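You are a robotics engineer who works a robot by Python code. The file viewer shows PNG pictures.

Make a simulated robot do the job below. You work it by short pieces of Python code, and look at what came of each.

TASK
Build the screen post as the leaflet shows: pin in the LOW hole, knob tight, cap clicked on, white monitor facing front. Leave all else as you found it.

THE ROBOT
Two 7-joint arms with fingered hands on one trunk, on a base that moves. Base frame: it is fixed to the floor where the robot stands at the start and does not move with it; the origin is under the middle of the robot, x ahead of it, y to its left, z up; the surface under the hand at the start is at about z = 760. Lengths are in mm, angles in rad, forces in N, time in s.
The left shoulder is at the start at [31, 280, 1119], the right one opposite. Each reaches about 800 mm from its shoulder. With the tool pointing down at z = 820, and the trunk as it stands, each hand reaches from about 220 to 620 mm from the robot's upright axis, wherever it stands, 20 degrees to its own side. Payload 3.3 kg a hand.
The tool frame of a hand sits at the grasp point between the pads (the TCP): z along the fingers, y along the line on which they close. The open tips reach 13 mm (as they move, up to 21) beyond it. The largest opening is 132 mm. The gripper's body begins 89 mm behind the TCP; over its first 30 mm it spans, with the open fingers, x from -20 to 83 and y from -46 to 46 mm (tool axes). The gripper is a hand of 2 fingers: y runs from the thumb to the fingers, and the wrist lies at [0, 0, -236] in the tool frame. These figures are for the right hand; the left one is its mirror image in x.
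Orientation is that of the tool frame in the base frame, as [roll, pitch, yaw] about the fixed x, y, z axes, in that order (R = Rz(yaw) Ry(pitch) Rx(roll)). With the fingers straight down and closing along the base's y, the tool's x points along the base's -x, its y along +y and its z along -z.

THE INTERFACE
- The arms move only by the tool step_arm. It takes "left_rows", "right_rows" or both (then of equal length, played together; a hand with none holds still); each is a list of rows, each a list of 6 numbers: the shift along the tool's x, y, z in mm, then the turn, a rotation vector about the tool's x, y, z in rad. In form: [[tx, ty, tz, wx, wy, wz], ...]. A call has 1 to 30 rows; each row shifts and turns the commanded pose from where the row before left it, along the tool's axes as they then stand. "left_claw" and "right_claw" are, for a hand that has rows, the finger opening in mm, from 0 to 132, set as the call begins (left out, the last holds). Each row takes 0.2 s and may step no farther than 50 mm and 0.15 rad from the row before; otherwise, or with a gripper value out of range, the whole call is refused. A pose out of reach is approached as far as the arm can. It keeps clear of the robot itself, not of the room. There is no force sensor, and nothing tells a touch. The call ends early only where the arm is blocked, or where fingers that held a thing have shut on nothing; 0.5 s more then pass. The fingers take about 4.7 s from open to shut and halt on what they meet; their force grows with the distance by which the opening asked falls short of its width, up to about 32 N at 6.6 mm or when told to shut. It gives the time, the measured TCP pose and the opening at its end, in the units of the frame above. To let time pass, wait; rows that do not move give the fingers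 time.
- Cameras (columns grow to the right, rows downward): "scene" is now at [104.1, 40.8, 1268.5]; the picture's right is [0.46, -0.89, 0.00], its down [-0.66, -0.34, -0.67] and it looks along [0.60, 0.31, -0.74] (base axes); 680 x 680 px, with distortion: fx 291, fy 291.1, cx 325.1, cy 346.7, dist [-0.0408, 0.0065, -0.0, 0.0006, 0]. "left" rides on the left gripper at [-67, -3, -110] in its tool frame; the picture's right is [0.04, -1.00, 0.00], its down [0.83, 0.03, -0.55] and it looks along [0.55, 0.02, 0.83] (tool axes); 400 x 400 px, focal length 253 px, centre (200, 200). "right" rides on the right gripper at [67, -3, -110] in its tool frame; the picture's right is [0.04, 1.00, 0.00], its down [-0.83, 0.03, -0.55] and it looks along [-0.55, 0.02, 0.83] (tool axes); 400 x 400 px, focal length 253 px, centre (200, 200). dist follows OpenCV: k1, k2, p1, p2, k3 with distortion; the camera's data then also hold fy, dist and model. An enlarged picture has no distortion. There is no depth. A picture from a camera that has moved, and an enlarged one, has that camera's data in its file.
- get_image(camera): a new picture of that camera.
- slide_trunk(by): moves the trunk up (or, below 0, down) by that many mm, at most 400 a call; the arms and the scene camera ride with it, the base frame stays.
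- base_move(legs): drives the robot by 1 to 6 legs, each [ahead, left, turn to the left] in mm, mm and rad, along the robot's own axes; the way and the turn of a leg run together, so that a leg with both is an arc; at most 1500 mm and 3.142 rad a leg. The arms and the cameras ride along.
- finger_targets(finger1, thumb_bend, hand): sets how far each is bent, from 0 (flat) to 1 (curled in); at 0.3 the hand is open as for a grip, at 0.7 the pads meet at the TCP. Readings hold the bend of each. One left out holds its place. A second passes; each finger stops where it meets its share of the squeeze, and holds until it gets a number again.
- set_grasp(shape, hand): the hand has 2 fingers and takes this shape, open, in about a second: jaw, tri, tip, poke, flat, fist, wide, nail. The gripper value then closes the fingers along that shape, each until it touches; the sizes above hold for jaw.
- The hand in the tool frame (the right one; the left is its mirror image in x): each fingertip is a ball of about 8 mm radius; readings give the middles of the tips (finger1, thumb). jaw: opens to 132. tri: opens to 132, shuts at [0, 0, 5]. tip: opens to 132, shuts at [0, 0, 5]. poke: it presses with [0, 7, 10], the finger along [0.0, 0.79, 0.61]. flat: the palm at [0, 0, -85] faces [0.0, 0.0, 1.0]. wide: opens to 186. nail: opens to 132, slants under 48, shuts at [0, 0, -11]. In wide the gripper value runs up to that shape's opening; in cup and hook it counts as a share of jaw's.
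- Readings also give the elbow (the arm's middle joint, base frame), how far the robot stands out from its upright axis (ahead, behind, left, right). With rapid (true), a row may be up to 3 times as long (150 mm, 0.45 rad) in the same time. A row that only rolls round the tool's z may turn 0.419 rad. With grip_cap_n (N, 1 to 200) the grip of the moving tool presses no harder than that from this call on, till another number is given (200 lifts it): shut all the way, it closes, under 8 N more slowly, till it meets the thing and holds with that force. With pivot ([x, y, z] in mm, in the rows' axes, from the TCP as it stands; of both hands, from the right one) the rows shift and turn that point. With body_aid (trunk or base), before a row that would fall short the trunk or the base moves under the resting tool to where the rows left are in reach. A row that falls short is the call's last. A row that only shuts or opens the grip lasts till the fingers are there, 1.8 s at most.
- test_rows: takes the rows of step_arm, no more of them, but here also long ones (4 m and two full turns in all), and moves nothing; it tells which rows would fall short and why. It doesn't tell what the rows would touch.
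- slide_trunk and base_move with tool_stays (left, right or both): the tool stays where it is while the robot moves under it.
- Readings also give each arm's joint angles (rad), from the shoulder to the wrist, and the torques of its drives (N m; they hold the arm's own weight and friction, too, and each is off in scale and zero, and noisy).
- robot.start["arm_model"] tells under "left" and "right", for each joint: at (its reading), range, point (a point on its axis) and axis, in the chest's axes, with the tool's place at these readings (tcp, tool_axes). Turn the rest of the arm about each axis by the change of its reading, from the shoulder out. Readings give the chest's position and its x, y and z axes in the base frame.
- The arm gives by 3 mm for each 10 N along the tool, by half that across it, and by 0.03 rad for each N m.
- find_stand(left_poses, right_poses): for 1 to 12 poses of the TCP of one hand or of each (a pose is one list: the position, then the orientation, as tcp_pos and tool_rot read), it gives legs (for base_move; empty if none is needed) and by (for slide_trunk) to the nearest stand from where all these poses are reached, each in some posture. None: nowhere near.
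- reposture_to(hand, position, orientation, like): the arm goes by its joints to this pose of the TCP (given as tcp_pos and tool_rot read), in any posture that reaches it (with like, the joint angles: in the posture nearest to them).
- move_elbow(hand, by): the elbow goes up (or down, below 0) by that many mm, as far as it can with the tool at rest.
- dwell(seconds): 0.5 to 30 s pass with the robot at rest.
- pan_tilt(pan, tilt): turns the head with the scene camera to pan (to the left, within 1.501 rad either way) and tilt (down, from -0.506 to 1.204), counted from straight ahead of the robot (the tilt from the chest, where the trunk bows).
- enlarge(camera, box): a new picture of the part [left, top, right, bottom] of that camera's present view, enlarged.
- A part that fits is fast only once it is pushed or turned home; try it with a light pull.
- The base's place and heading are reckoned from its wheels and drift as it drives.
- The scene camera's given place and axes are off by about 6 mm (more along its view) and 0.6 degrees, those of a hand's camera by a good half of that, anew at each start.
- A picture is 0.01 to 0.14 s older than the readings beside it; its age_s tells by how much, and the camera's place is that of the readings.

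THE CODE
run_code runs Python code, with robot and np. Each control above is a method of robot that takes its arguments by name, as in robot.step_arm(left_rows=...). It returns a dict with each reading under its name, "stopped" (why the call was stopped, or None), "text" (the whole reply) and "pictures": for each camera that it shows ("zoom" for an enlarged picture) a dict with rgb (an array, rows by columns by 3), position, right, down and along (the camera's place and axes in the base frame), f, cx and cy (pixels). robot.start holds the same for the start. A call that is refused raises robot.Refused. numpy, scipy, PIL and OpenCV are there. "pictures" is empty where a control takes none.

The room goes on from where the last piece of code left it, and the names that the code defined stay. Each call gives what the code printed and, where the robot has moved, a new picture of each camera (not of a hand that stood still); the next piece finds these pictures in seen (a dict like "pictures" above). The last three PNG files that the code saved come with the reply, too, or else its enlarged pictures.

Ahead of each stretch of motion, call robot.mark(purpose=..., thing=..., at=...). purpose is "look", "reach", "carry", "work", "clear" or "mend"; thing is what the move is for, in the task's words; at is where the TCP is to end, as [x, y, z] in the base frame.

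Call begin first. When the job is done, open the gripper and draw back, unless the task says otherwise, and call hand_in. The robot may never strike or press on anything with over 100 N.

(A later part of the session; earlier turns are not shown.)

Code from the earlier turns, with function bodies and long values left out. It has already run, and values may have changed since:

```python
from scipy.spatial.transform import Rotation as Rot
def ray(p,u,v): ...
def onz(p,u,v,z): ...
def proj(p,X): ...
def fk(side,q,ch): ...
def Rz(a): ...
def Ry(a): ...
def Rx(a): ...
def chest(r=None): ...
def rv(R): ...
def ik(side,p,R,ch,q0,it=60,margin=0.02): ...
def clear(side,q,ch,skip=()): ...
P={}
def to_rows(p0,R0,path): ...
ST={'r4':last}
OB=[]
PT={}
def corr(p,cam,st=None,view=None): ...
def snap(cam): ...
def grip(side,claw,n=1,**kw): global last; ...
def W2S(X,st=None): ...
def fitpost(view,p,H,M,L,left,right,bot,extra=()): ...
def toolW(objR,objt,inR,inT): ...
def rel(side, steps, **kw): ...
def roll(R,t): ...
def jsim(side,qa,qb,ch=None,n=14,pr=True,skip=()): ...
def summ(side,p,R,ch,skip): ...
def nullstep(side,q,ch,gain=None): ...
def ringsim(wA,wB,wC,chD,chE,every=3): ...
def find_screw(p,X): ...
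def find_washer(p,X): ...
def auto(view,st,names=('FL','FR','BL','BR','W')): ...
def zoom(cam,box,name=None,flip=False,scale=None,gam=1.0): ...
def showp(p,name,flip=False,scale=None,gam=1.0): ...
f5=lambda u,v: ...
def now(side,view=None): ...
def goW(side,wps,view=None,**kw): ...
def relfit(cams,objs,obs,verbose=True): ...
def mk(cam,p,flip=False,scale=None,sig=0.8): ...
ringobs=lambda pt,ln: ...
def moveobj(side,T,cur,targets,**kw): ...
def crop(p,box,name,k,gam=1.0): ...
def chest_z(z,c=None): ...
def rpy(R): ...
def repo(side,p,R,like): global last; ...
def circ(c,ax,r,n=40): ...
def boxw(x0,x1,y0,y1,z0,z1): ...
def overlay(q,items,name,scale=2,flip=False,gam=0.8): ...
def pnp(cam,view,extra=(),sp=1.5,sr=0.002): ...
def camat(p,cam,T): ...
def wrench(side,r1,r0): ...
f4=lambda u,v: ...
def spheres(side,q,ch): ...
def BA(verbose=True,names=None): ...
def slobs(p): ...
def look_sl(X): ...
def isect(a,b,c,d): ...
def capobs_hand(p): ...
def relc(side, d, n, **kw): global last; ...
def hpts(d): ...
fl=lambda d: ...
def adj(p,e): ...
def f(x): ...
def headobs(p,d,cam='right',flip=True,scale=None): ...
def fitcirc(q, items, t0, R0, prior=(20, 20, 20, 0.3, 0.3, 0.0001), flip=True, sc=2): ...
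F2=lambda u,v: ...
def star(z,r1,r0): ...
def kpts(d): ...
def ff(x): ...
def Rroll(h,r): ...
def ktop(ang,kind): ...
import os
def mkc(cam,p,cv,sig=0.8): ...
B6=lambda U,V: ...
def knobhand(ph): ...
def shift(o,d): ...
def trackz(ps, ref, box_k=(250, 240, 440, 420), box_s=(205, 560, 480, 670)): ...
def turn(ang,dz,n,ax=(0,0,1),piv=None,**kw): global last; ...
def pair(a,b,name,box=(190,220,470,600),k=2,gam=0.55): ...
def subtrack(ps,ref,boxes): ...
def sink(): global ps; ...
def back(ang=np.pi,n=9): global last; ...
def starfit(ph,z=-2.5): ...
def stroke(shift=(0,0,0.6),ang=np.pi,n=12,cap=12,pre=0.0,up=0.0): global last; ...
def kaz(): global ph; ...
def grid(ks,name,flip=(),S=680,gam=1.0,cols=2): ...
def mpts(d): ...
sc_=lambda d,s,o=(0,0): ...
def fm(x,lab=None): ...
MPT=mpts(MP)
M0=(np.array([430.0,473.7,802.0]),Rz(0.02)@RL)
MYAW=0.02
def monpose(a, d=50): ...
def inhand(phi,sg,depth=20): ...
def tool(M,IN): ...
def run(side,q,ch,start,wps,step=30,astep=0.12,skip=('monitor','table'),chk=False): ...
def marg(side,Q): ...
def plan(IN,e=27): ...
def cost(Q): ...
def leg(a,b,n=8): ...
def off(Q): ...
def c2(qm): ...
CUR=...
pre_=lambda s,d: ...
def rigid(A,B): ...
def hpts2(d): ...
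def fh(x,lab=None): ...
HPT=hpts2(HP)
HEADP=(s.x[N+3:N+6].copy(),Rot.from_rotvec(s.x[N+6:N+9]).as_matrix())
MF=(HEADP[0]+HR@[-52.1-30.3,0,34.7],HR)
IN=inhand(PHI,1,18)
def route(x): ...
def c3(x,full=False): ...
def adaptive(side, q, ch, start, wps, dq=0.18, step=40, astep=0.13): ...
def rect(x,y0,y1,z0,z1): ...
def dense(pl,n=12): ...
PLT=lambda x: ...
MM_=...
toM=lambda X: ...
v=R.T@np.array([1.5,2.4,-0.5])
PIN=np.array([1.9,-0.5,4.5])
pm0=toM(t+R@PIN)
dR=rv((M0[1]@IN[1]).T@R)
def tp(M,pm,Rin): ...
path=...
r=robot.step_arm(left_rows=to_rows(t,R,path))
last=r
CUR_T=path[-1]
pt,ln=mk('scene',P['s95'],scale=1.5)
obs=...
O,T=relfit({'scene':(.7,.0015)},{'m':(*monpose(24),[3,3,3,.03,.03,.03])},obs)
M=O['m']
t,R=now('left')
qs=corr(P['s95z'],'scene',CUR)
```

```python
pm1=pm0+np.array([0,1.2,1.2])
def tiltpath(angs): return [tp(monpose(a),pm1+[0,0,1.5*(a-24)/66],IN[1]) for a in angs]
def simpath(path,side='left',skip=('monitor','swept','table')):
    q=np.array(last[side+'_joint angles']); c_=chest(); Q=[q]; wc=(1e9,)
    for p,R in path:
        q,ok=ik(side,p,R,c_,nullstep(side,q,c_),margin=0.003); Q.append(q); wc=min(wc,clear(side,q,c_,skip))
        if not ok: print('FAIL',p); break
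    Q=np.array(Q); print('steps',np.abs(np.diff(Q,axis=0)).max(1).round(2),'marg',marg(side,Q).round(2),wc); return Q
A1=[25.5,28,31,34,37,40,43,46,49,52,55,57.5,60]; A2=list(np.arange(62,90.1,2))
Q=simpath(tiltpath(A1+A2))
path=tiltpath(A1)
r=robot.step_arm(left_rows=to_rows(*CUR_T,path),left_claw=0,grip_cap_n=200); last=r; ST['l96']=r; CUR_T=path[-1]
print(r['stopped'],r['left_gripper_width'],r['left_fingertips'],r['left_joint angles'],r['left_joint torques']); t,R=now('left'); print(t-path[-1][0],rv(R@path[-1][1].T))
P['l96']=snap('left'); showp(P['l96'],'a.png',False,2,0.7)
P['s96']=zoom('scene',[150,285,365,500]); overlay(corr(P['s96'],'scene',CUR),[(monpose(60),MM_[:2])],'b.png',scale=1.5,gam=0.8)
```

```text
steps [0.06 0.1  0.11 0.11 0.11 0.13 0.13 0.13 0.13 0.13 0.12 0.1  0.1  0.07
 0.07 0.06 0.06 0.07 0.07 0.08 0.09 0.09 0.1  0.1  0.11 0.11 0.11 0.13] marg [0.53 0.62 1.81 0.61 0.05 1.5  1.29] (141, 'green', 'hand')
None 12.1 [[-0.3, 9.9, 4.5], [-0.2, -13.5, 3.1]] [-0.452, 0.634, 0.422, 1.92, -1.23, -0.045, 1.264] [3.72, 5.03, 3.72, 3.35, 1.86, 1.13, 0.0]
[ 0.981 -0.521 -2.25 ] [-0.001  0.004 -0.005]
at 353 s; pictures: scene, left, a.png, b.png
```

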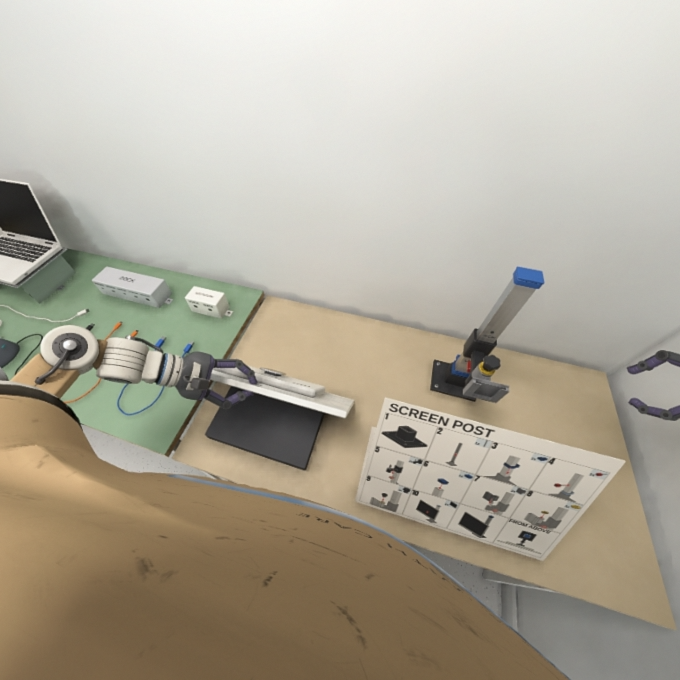

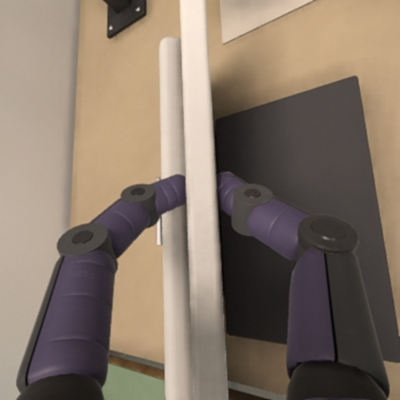

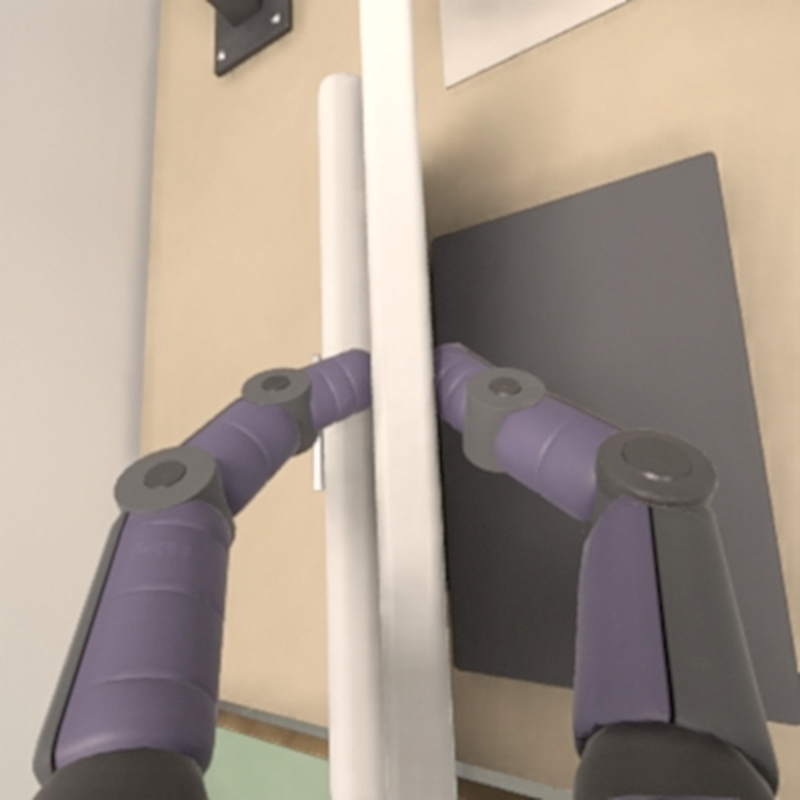

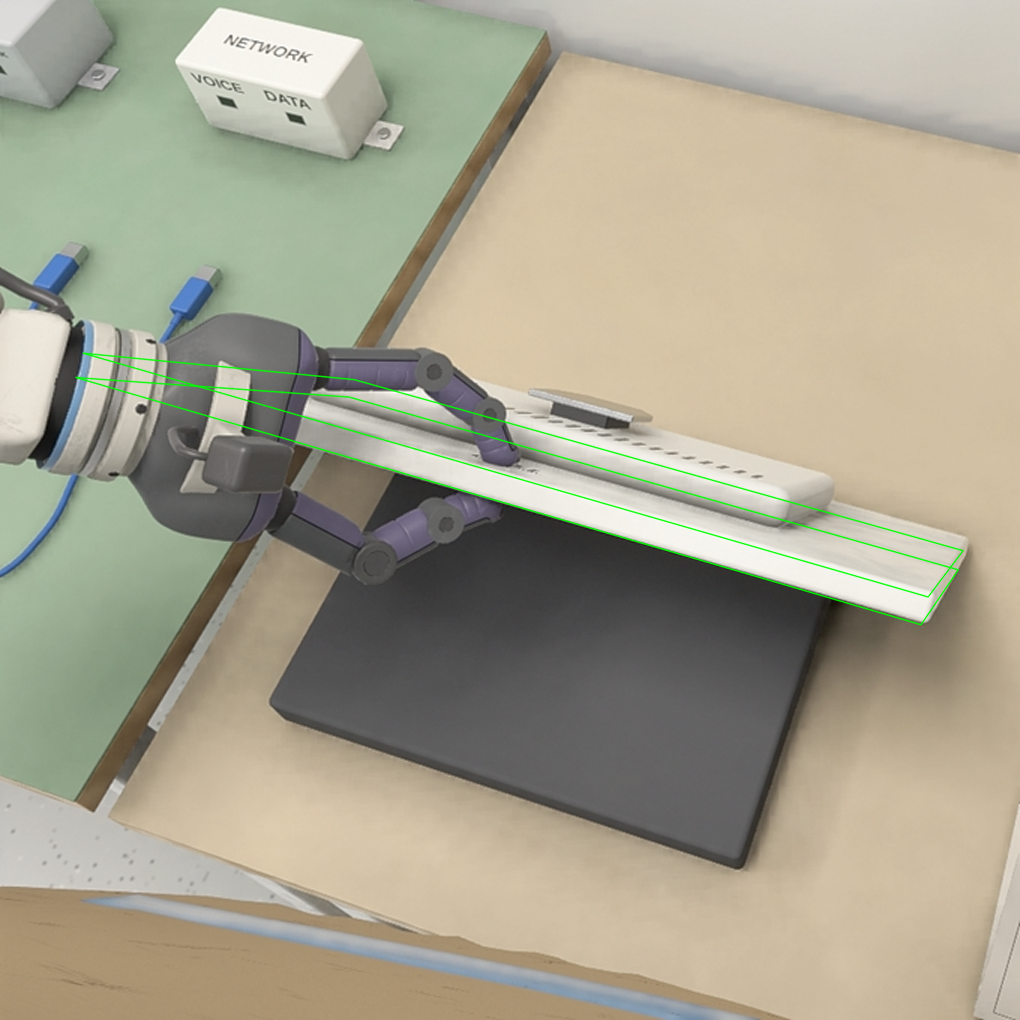

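```python
def gbasis(side,q,c_):
    t,T_,pts,axs=fk(side,q,c_); up=np.array([0,0,1.]); B=np.zeros((7,3))
    for j in range(7):
        if j<3: B[j,0]=axs[j]@np.cross(pts[3]-pts[j],up)
        if j<4: B[j,1]=axs[j]@np.cross(pts[4]-pts[j],up)
        B[j,2]=axs[j]@np.cross(t-130*T_[:,2]-pts[j],up)
    return B/1000,np.cross(axs,t-pts)/1000,axs
data=[([2.079,0.38,1.353,1.826,1.459,0.456,-2.283],[10.46,-3.56,-4.08,-1.44,0.07,-0.07,0.06]),([-0.724,0.309,0.503,1.086,-1.171,0.532,-0.586],[-6.07,3.4,1.4,1.78,-0.99,0.45,0.01])]+[(ST[k]['left_joint angles'],ST[k]['left_joint torques']) for k in ('l92','l93')]+[(ST[k]['left_joint angles'],ST[k]['left_joint torques']) for k in ('r79','r61')]
WT=1/np.array([.6,.6,.4,.4,.08,.08,.05]); c_=chest()
A_=np.vstack([gbasis('left',np.array(q),c_)[0]*WT[:,None] for q,_ in data]); b_=np.concatenate([np.array(tq)*WT for _,tq in data]); GM_=np.linalg.lstsq(A_,b_,rcond=None)[0]; print(GM_,((A_@GM_-b_).reshape(-1,7)/WT).round(2))
def lforce(r):
    B,J,axs=gbasis('left',np.array(r['left_joint angles']),chest(r)); d=np.array(r['left_joint torques'])-B@GM_-[0,0,0,0,0,0,.05]
    A2_=np.vstack([np.hstack([J,axs])*WT[:,None],np.hstack([np.zeros((3,3)),np.eye(3)/0.2])]); s=np.linalg.lstsq(A2_,np.r_[d*WT,0,0,0],rcond=None)[0]; return s[:3].round(1),s[3:].round(2)
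for k in ('l93','l94','l95','l96'): print(k,lforce(ST[k]))
qs=corr(P['s96'],'scene',CUR)
for uv in [(270,703),(741,862)]: print(toM(onz(qs,uv[0]/1.5,uv[1]/1.5,790)))
ql=corr(P['l96'],'left',CUR)
for uv in [(715,151),(432,239),(453,668)]: print(toM(onz(ql,uv[0]/2,uv[1]/2,790)))
print(onz(qs,968/1.5,539/1.5,766),monpose(60)[0]+monpose(60)[1]@MPT['B-'])
```

```text
[34.827  4.606  8.951] [[-0.77 -0.78  0.38  0.19 -0.07  0.07 -0.06]
 [-0.25  0.8   0.21 -0.37  0.28  0.26 -0.01]
 [-0.16  1.09  0.27  0.19  0.13  0.25 -0.09]
 [ 0.21  1.08  0.24 -0.06  0.18  0.21 -0.04]
 [-0.52 -0.87  0.7   0.   -0.04  0.04 -0.02]
 [-0.4  -0.63  0.42 -0.02 -0.03  0.04 -0.06]]
l93 (array([-0.1, -1.5, -0.8]), array([ 0.02, -0.01,  0.02]))
l94 (array([ 0.4, -1.5,  1.5]), array([ 0.03,  0.03, -0.12]))
l95 (array([ 2.1, -2.7,  5.4]), array([ 0.01,  0.04, -0.1 ]))
l96 (array([ 6.6, -4.4, -0.6]), array([ 0.08,  0.01, -0.03]))
[-12.    135.654  83.529]
[ -12.    -142.289   84.724]
[ -12.    -136.939   81.731]
[ -12.    -137.422  -83.997]
[-12.    136.398 -83.902]
[572.499 266.513 766.   ] [563.776 267.896 766.448]
at 353 s; pictures: none, as the robot has not moved
```

```python
PIN2=np.array([1.9,-1.0,4.0]); pc=CUR_T[0]+CUR_T[1]@PIN2+[0,0,-1.5]; Bw=np.array([558.2,pc[1]+2.5,760]); d=Rz(-MYAW)@(pc-Bw); rad=np.hypot(d[0],d[2]); ang=np.degrees(np.arctan2(d[2],-d[0])); print(d,rad,ang)
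path=[]
for s_ in np.linspace(0,1,14)[1:]:
    a=np.radians(ang+(91.4-ang)*s_); rr=rad+(242.8-rad)*s_; Rt=Rz(MYAW)@Ry(np.radians(-30*(1-s_)))@IN[1]
    path.append((Bw+Rz(MYAW)@np.array([-rr*np.cos(a),d[1]+0.7*s_,rr*np.sin(a)])-Rt@PIN2+[0,0,1.5],Rt))
pe=path[-1][0]
path+=[(pe+[0,0,dz],Rt) for dz in (3,7,12)]+[(pe+[0,-dy,dz],Rt) for dy,dz in ((2,19),(6,27),(10,34),(12,38))]
Q=simpath(path)
if 236<rad<245:
    r=robot.step_arm(left_rows=to_rows(*CUR_T,path)); last=r; ST['l97']=r; CUR_T=path[-1]
    print(r['stopped'],r['left_gripper_width'],r['left_fingertips'],r['left_joint angles'],lforce(r)); t,R=now('left'); print(t-path[-1][0],rv(R@path[-1][1].T))
    Mi=(R@IN[1].T); Mi=(t+R@PIN2-Mi@[-6,1.3,111.5],Mi)
    P['l97']=snap('left'); showp(P['l97'],'a.png',False,2,0.7)
    P['s97']=zoom('scene',[160,220,390,450]); overlay(corr(P['s97'],'scene',CUR),[(Mi,MM_[:2])],'b.png',scale=1.5,gam=0.8)
```

```text
[-123.198   -0.036  210.585] 243.9749829412525 59.671185590246594
steps [0.07 0.07 0.07 0.08 0.09 0.1  0.1  0.11 0.12 0.12 0.13 0.13 0.16 0.05
 0.05 0.04 0.05 0.05 0.04 0.03] marg [0.7  1.04 1.57 0.59 0.02 1.61 1.12] (257, 'green', 'fing')
None 10.6 [[0.6, 11.1, 5.6], [0.3, -13.3, 3.6]] [0.894, 0.974, -0.853, 1.292, -1.356, 0.332, 1.888] (array([ 2.5, -1.3, 17. ]), array([ 0.57,  0.12, -0.23]))
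[-0.491 -2.789 -2.529] [ 0.001  0.004 -0.005]
at 358 s; pictures: scene, left, a.png, b.png
```

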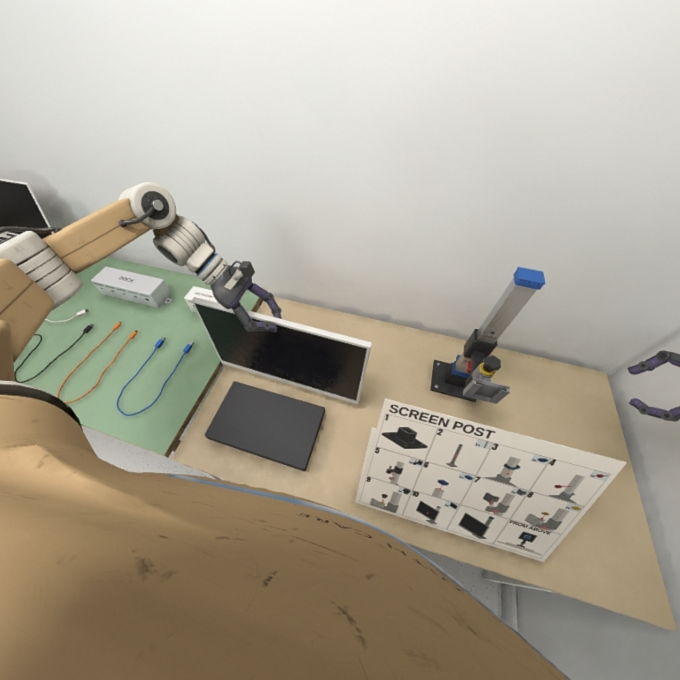

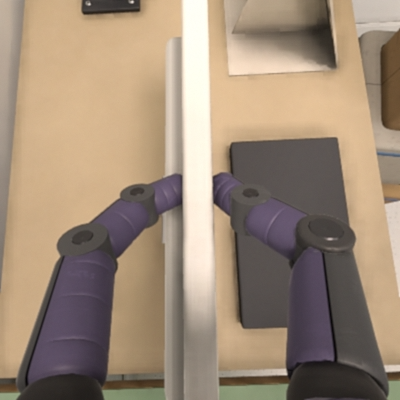

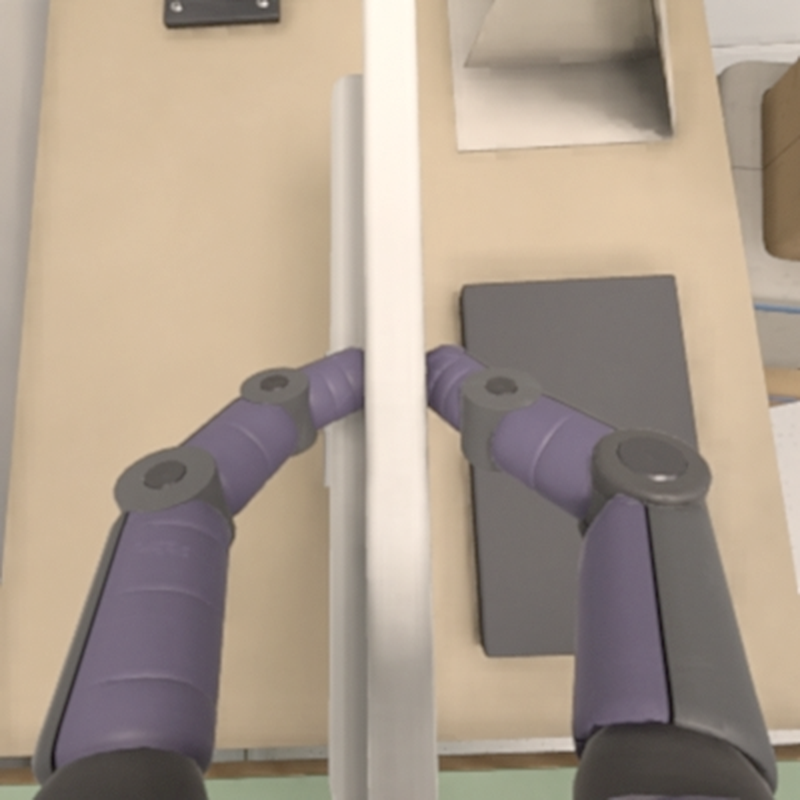

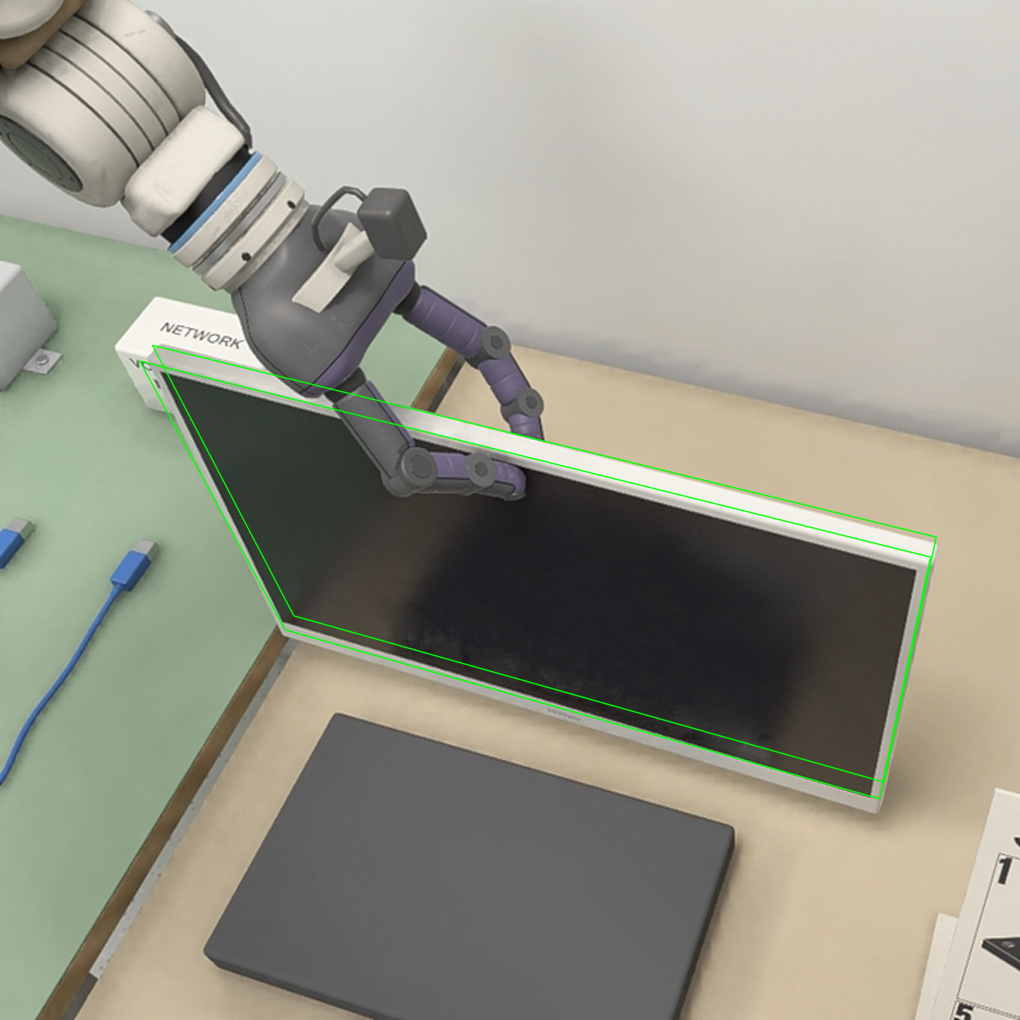

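```python
auto('s97',CUR,('FL','BL')); auto('l97',CUR,('FL','BL')); os.remove('z.png')
def screwobs(view,cam):
    o=[]
    for x in OB:
        if x[0]==view and x[4] in('FL','FR','BL','BR'): o+=mk(cam,x[3],scale=1)[0]('st',PT[x[4]],(x[5],x[6]))
    return o
pt,ln=mk('scene',P['s97'],scale=1.5); obs=screwobs('s97','scene')+screwobs('l97','left')
for k,uv in {'Tf+':(143,362),'Tf-':(932,562),'Bf-':(877,813),'Bf+':(283,636),'T+':(155,347),'T-':(936,540)}.items(): obs+=pt('m',MPT[k]*[1.08,1,1],uv,s=1.2)
pt,ln=mk('left',P['l97']); 
def lobs(p,f,b,bump):
    pt,ln=mk('left',p); return ln('m',[-11.8,-100,128],[-11.8,100,128],*f)+ln('m',[0,-100,128],[0,100,128],*b)+ln('m',[22.5,-100,72],[22.5,100,72],*bump,s=1.2)
obs+=lobs(P['l97'],[(416,0),(426,400),(438,800)],[(364,0),(366,400),(369,800)],[(332,120),(330,600),(330,800)])
O,T=relfit({'scene':(1,.002),'left':(1.5,.003)},{'m':(*Mi,[3,3,3,.05,.05,.05]),'st':(np.zeros(3),np.eye(3),None)},obs); M=O['m']; tt,RT=T['left']
print('pinch in monitor',M[1].T@(tt+RT@PIN2-M[0]),'rel rot',rv(M[1]@(RT@IN[1].T).T))
qs=corr(P['s97'],'scene',CUR)
def onmon(q,u,v,M,x):
    o=q['position']; d=ray(q,u,v); d=d[1] if isinstance(d,tuple) else d; o=M[1].T@(o-M[0]); d=M[1].T@d; return o+d*(x-o[0])/d[0]
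for uv in [(166,375),(916,570),(871,797),(291,622)]: print(onmon(qs,uv[0]/1.5,uv[1]/1.5,M,-12))
P['r97']=zoom('right',[140,270,270,400]); overlay(corr(P['r97'],'right',CUR),[(M,MM_[:1]+MM_[2:])],'a.png',flip=True,gam=0.7)
```

```text
s97 found (mm off) {'FL': array([ 1. , -0.5]), 'BL': array([ 1. , -0.5])}
l97 found (mm off) {}
big res [(12, ('left', 'm', 'l', [3.7])), (13, ('left', 'm', 'l', [4.9])), (14, ('left', 'm', 'l', [-2.4])), (15, ('left', 'm', 'l', [-2.1])), (16, ('left', 'm', 'l', [-2.4]))] rms 1.66
 cam scene [ 0.427  0.258  0.014  0.001  0.001 -0.001]
 cam left [-0.826 -0.005 -0.793  0.    -0.003  0.001]
 obj m [564.02 461.92 928.64] rot [-0.001  0.038  0.006] sd [1.004 0.67  1.253 0.004 0.004 0.003]
pinch in monitor [ -5.045   1.869 110.164] rel rot [-0.002  0.037 -0.01 ]
[-12.    197.436 121.606]
[ -12.    -203.322  119.663]
[ -12.    -203.639 -109.377]
[ -12.     192.251 -102.024]
at 358 s; pictures: a.png
```

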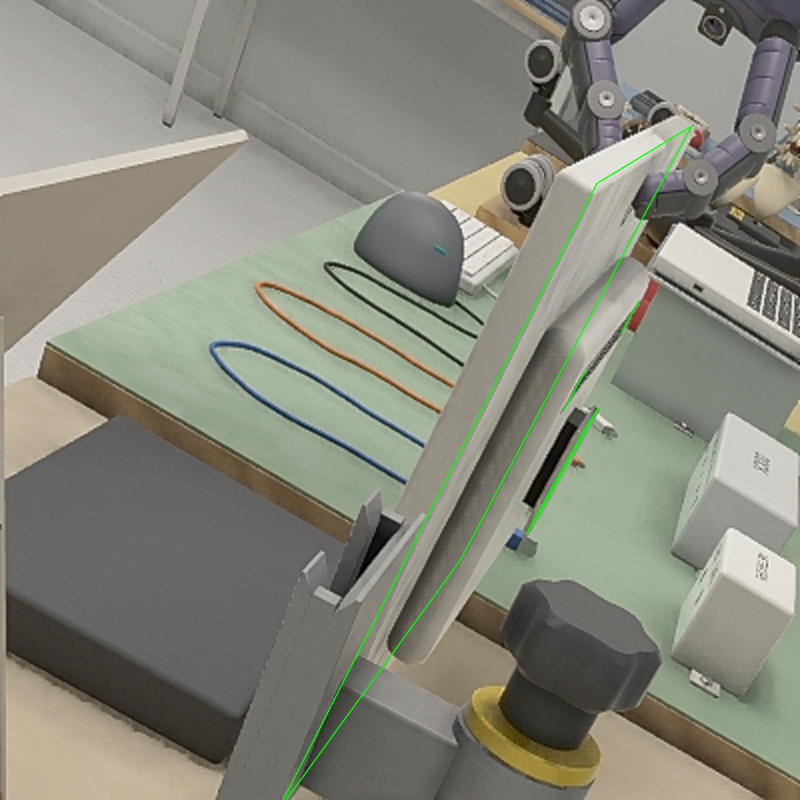

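```python
from scipy.interpolate import CubicSpline
inT=RT.T@(M[0]-tt); inR=RT.T@M[1]; MIN_=(inT,inR)
RC=Rz(0.022)@Rx(-0.003)@Ry(-0.036)
pts=np.array([M[0],[552,425,975],[538,330,1025],[533,200,1049],[535,80,1053],[538,-4,1053]]); sl=np.r_[0,np.cumsum(np.linalg.norm(np.diff(pts,axis=0),axis=1))]; cs=CubicSpline(sl/sl[-1],pts,bc_type='natural')
u=np.linspace(0,1,29)[1:]; s_=10*u**3-15*u**4+6*u**5; dr=rv(RC@M[1].T)
path=[toolW(Rot.from_rotvec(dr*min(1,x_/0.5)).as_matrix()@M[1],cs(x_),inR,inT) for x_ in s_]; print(cs(s_)[::3].round())
Q=simpath(path,skip=('monitor','swept','table'))
r=robot.step_arm(left_rows=to_rows(tt,RT,path)); last=r; ST['l98']=r
print(r['stopped'],r['left_gripper_width'],r['left_fingertips'],r['left_joint angles'],lforce(r)); t,R=now('left'); print(t-path[-1][0],rv(R@path[-1][1].T))
Mi=(t+R@inT,R@inR)
P['l98']=snap('left'); showp(P['l98'],'a.png',False,2,0.7)
P['s98']=zoom('scene',[380,240,680,540]); overlay(corr(P['s98'],'scene',CUR),[(Mi,MM_[:2])],'b.png',scale=1.5,gam=0.8)
P['r98']=zoom('right',[150,280,260,390]); showp(P['r98'],'c.png',True,2,0.65)
```

```text
[[ 564.  462.  929.]
 [ 562.  455.  938.]
 [ 553.  431.  969.]
 [ 542.  372. 1009.]
 [ 535.  281. 1038.]
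 [ 533.  182. 1050.]
 [ 535.   93. 1053.]
 [ 537.   31. 1053.]
 [ 538.    1. 1053.]
 [ 538.   -4. 1053.]]
steps [0.06 0.03 0.03 0.04 0.06 0.07 0.08 0.09 0.1  0.1  0.1  0.1  0.09 0.09
 0.1  0.1  0.1  0.1  0.09 0.09 0.09 0.08 0.06 0.05 0.03 0.02 0.01 0.  ] marg [1.64 0.29 1.44 0.57 0.11 1.63 0.12] (124, 'leaf', 'fing')
None 9.8 [[0.6, 11.1, 5.6], [0.2, -12.1, 2.8]] [1.347, -0.084, -1.148, 1.234, -1.134, -0.25, 2.782] (array([ 2.3, -2.4, 19.3]), array([ 0.08, -0.01, -0.11]))
[2.323 1.958 1.045] [ 0.006  0.008 -0.002]
at 365 s; pictures: scene, left, a.png, b.png, c.png
```

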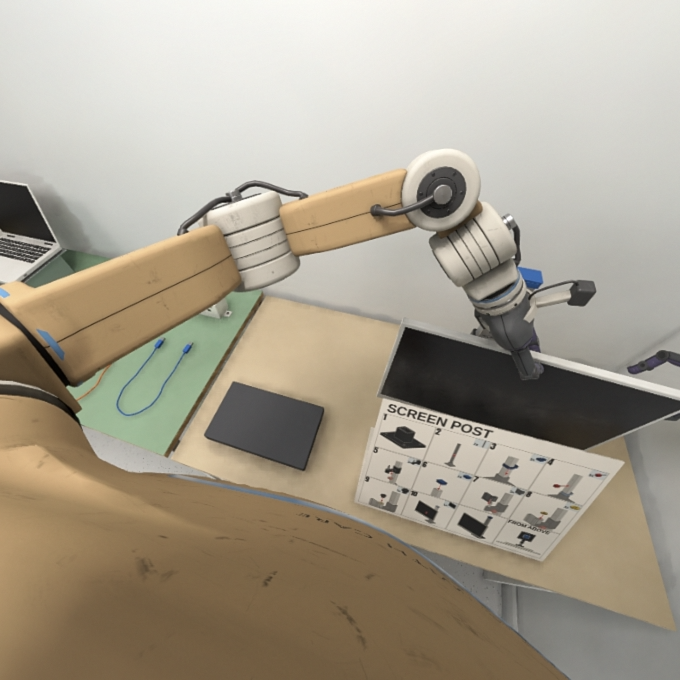

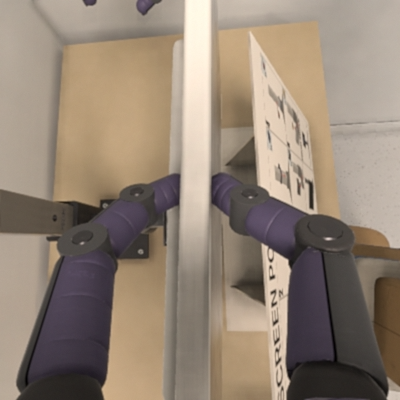

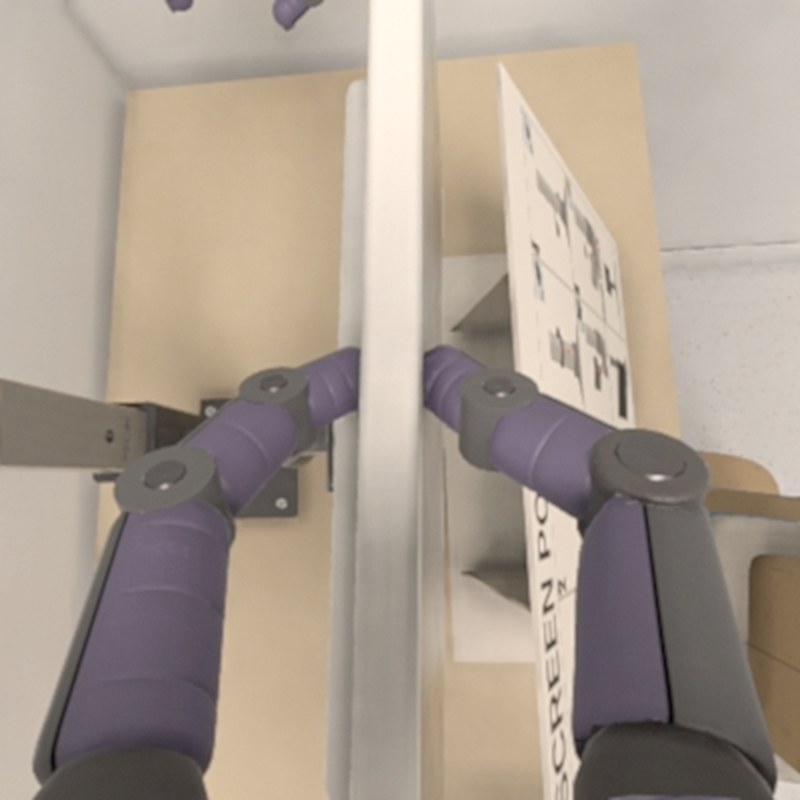

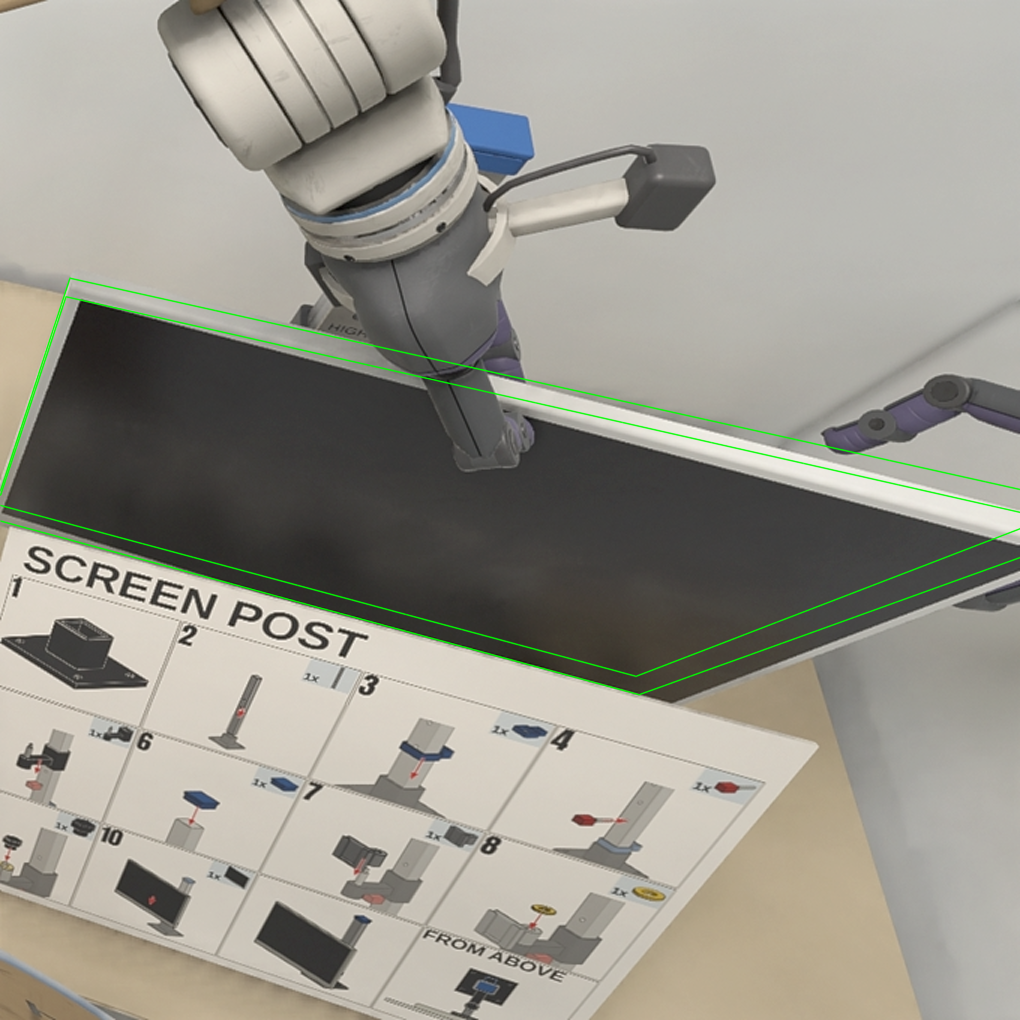

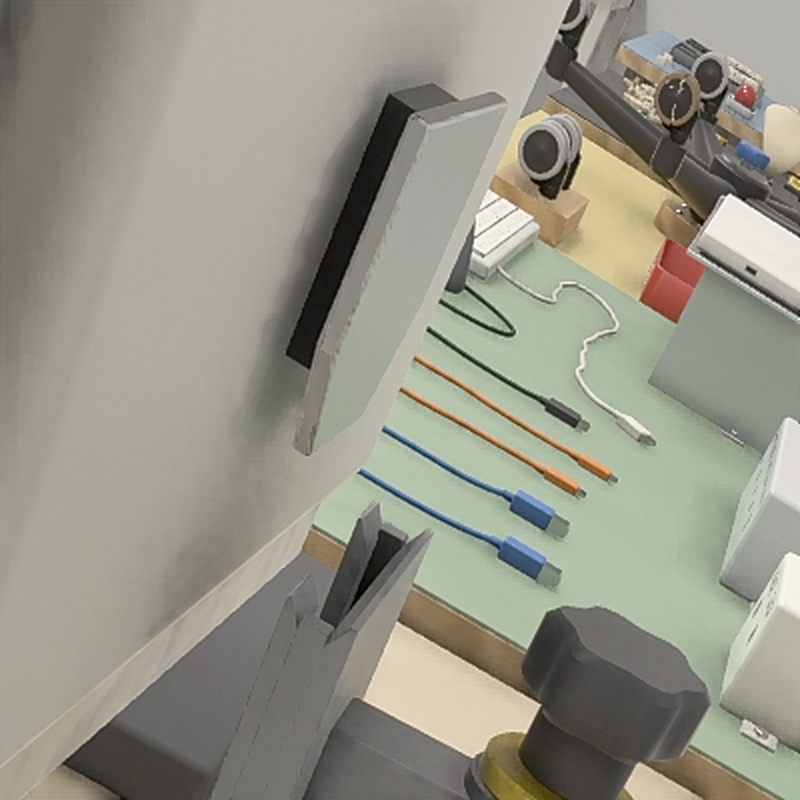

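```python
P['r98f']=snap('right'); showp(P['r98f'],'a.png',True,2,0.7)
P['r98z']=zoom('right',[180,295,240,355]); showp(P['r98z'],'b.png',True,2,0.75)
P['l98z']=zoom('left',[40,170,180,310]); showp(P['l98z'],'c.png',False,2,0.6)
auto('r98',CUR,('FL','FR','BR')); auto('l98',CUR,('FL','BR')); os.remove('z.png')
```

```text
r98 found (mm off) {'FL': array([ 0.1, -1.5]), 'FR': array([ 0. , -1.5]), 'BR': array([-0.1, -1.5])}
l98 found (mm off) {'FL': array([-2.9,  0.9]), 'BR': array([-3.1,  1.6])}
at 365 s; pictures: a.png, b.png, c.png
```

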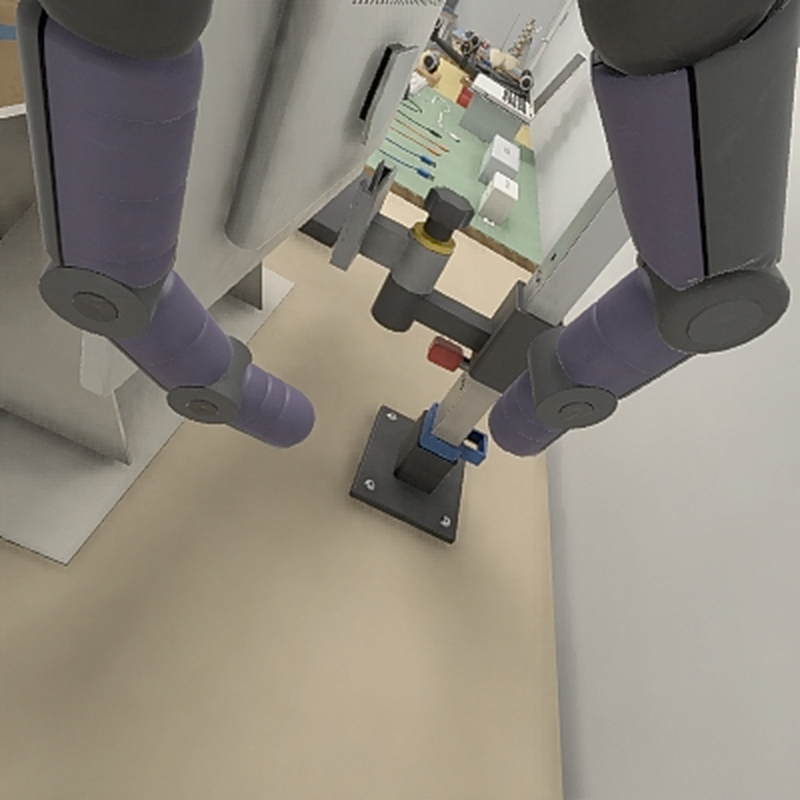

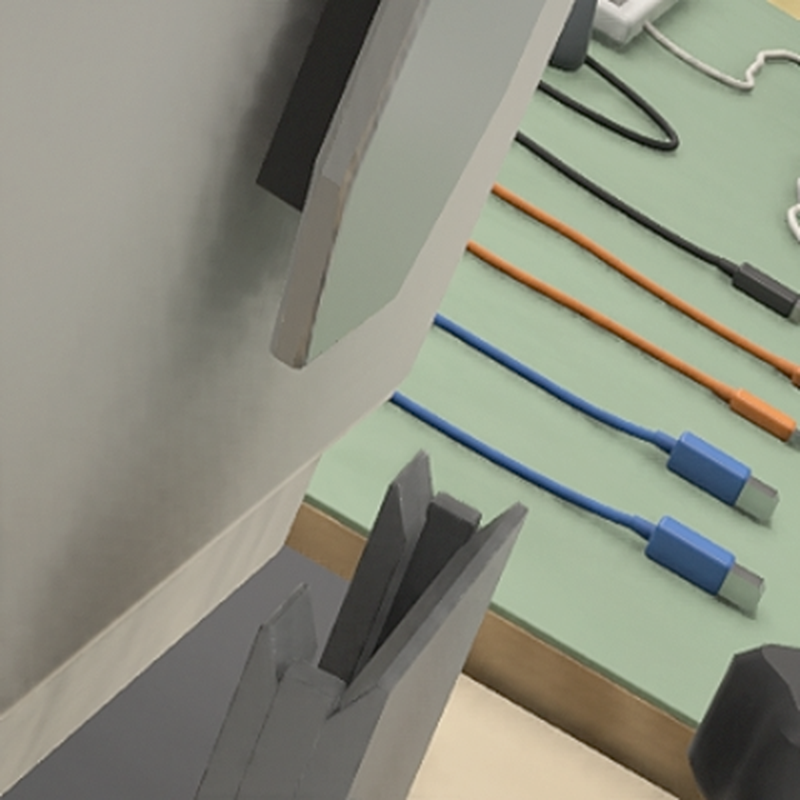

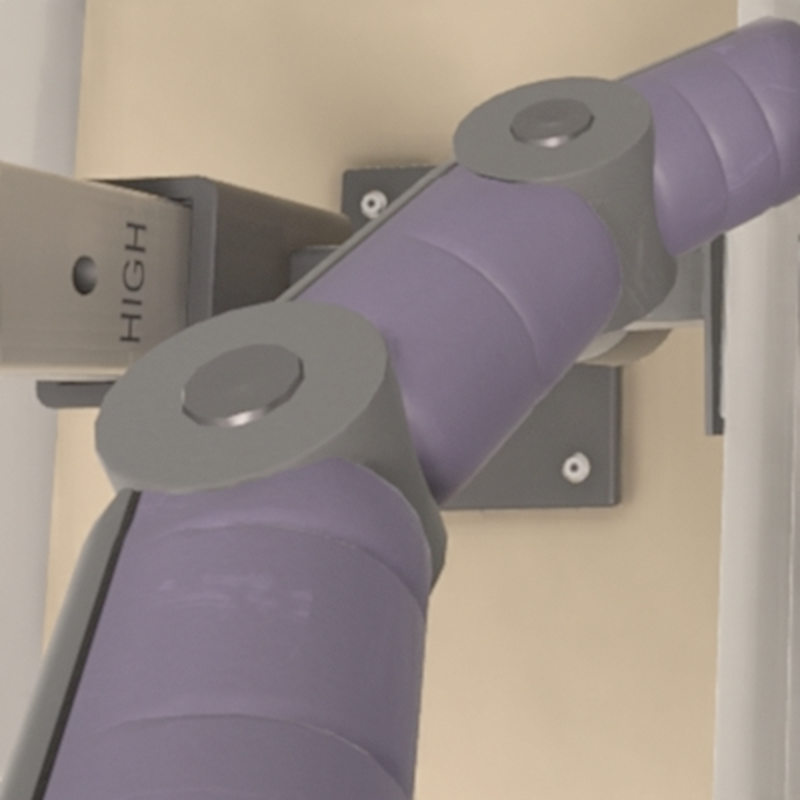

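```python
MQ=dict(MPT); MQ.update({'pt-':[32.2,-29.8,25],'pt+':[32.2,29.8,25],'pc-':[32.2,-29.8,-10],'pb-':[32.2,-16.7,-29.8],'pb+':[32.2,16.7,-29.8],'pbi-':[28.2,-16.7,-29.8],'pti-':[28.2,-29.8,25],'pci-':[28.2,-29.8,-10]})
for n in '+-':
    for k in ('Tf','Bf'): MQ[k+n]=MPT[k+n]*[1.08,1,1]
def objobs(cam,p,ob,d,s=0.8,**kw):
    pt,ln=mk(cam,p,**kw); o=[]
    for k,uv in d.items(): o+=pt(ob,(MQ if ob=='m' else HPT)[k],uv,s)
    return o
obs=screwobs('r98','right')+screwobs('l98','left')
obs+=objobs('right',P['r98'],'m',{'pt-':(428,126),'pt+':(507,100),'pti-':(413,115)},flip=True)
obs+=objobs('right',P['r98z'],'m',{'pc-':(348,182),'pci-':(317,162),'pb-':(303,368),'pbi-':(271,351),'pb+':(396,297),'B+':(283,548)},s=1.2,flip=True)
obs+=objobs('right',P['r98z'],'head',{'bt-':(388,689),'bt+':(528,506),'ft-':(260,625),'lt-':(303,583),'ft+':(421,450),'1W+':(480,514),'2W+':(440,491)},s=1.2,flip=True)
obs+=objobs('right',P['r98f'],'m',{'B-':(105,398),'Bf-':(81,387)},flip=True)
obs+=lobs(P['l98'],[(423,0),(420,400),(417,800)],[(370,0),(360,400),(351,800)],[(347,120),(331,600),(325,800)])
obs+=objobs('left',P['l98z'],'head',{'bt+':(705,435)})
pt,ln=mk('scene',P['s98'],scale=1.5); obs+=pt('m',MQ['T+'],(72,279),1.5)+ln('m',[-11.5,-209,-100],[-11.5,-209,100],(676,708),(850,645),(1020,582),s=1.2)+ln('m',[0,-100,129],[0,100,129],(600,404),(800,455),(1020,511),s=1.2)
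O,T=relfit({'scene':(1.5,.003),'left':(2,.004),'right':(1.5,.003)},{'m':(*Mi,[10,10,10,.1,.1,.1]),'st':(np.zeros(3),np.eye(3),None),'head':(*HEADP,[.6,.6,.6,.004,.004,.004])},obs); M=O['m']; tt,RT=T['left']; H=O['head']
print('pinch in monitor',M[1].T@(tt+RT@PIN2-M[0]),'rel rot',rv(M[1]@(RT@IN[1].T).T),'hand rot',rv(RT@IN[1].T))
print('plate bottom in head frame',H[1].T@(M[0]+M[1]@[30.2,0,-29.8]-H[0]),'rot',rv(M[1]@H[1].T))
```

```text
big res [(7, ('right', 'm', 'p', [3.5, 1.6])), (11, ('right', 'm', 'p', [0.9, 2.9])), (26, ('left', 'm', 'l', [3.2])), (27, ('left', 'm', 'l', [3.5])), (28, ('left', 'm', 'l', [3.3])), (29, ('left', 'm', 'l', [-3.2])), (30, ('left', 'm', 'l', [-3.9])), (31, ('left', 'm', 'l', [-4.4])), (33, ('scene', 'm', 'p', [1.5, -2.9]))] rms 1.51
 cam scene [ 1.011 -0.752 -0.13   0.003 -0.001 -0.003]
 cam left [-2.7    0.188 -1.028 -0.002 -0.    -0.003]
 cam right [-0.102  1.584  1.006 -0.001  0.001  0.   ]
 obj m [ 533.19   -1.62 1051.99] rot [ 0.018  0.009 -0.013] sd [0.454 0.943 0.634 0.002 0.002 0.002]
 obj head [632.8   -2.68 947.58] rot [-0.004 -0.029  0.026] sd [0.415 0.481 0.464 0.003 0.004 0.003]
pinch in monitor [ -5.688   3.442 110.883] rel rot [ 0.015  0.075 -0.04 ] hand rot [ 0.003 -0.066  0.027]
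plate bottom in head frame [-67.418   2.652  76.358] rot [ 0.022  0.038 -0.039]
at 365 s; pictures: none, as the robot has not moved
```

```python
PB=np.array([30.2,0,-29.8])
def mmove(M,T,target,rot,n,extra=(0,0,0)):
    global last
    tt,RT=T['left']; pb=M[0]+M[1]@PB; u=np.linspace(0,1,n+1)[1:]; s_=3*u**2-2*u**3; path=[]
    for x_ in s_:
        Rr=Rot.from_rotvec(np.array(rot)*x_).as_matrix(); path.append((pb+(target+extra-pb)*x_+Rr@(tt-pb),Rr@RT))
    r=robot.step_arm(left_rows=to_rows(tt,RT,path)); last=r; t,R=now('left'); print(r['stopped'],r['left_gripper_width'],r['left_fingertips'],r['left_joint angles'],lforce(r),t.round(1)); return r,(t+R@RT.T@(M[0]-tt),R@RT.T@M[1])
r,Mi=mmove(M,T,H[0]+H[1]@[-52.1,0,64],[-0.01,-0.02,0.046],9,(1.2,0.8,0)); ST['l99']=r
P['r99']=zoom('right',[150,280,260,390]); showp(P['r99'],'a.png',True,2,0.65)
P['r99z']=zoom('right',[180,290,240,350]); showp(P['r99z'],'b.png',True,2,0.75)
P['r99f']=snap('right'); P['l99']=snap('left'); grid(['r99f','l99'],'c.png',flip=('r99f',),S=800,gam=0.7)
```

```text
None 9.8 [[0.6, 11.1, 5.6], [0.2, -12.1, 2.8]] [1.309, -0.073, -1.168, 1.23, -1.066, -0.302, 2.756] (array([ 2.6, -2.7, 19.3]), array([ 0.09, -0.05, -0.1 ])) [ 545.5   -0.1 1155.9]
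r99f [ 619.5 -360.2 1123.7] (400, 400, 3)
l99 [ 527.1   28.6 1280.9] (400, 400, 3)
at 367 s; pictures: scene, left, a.png, b.png, c.png
```

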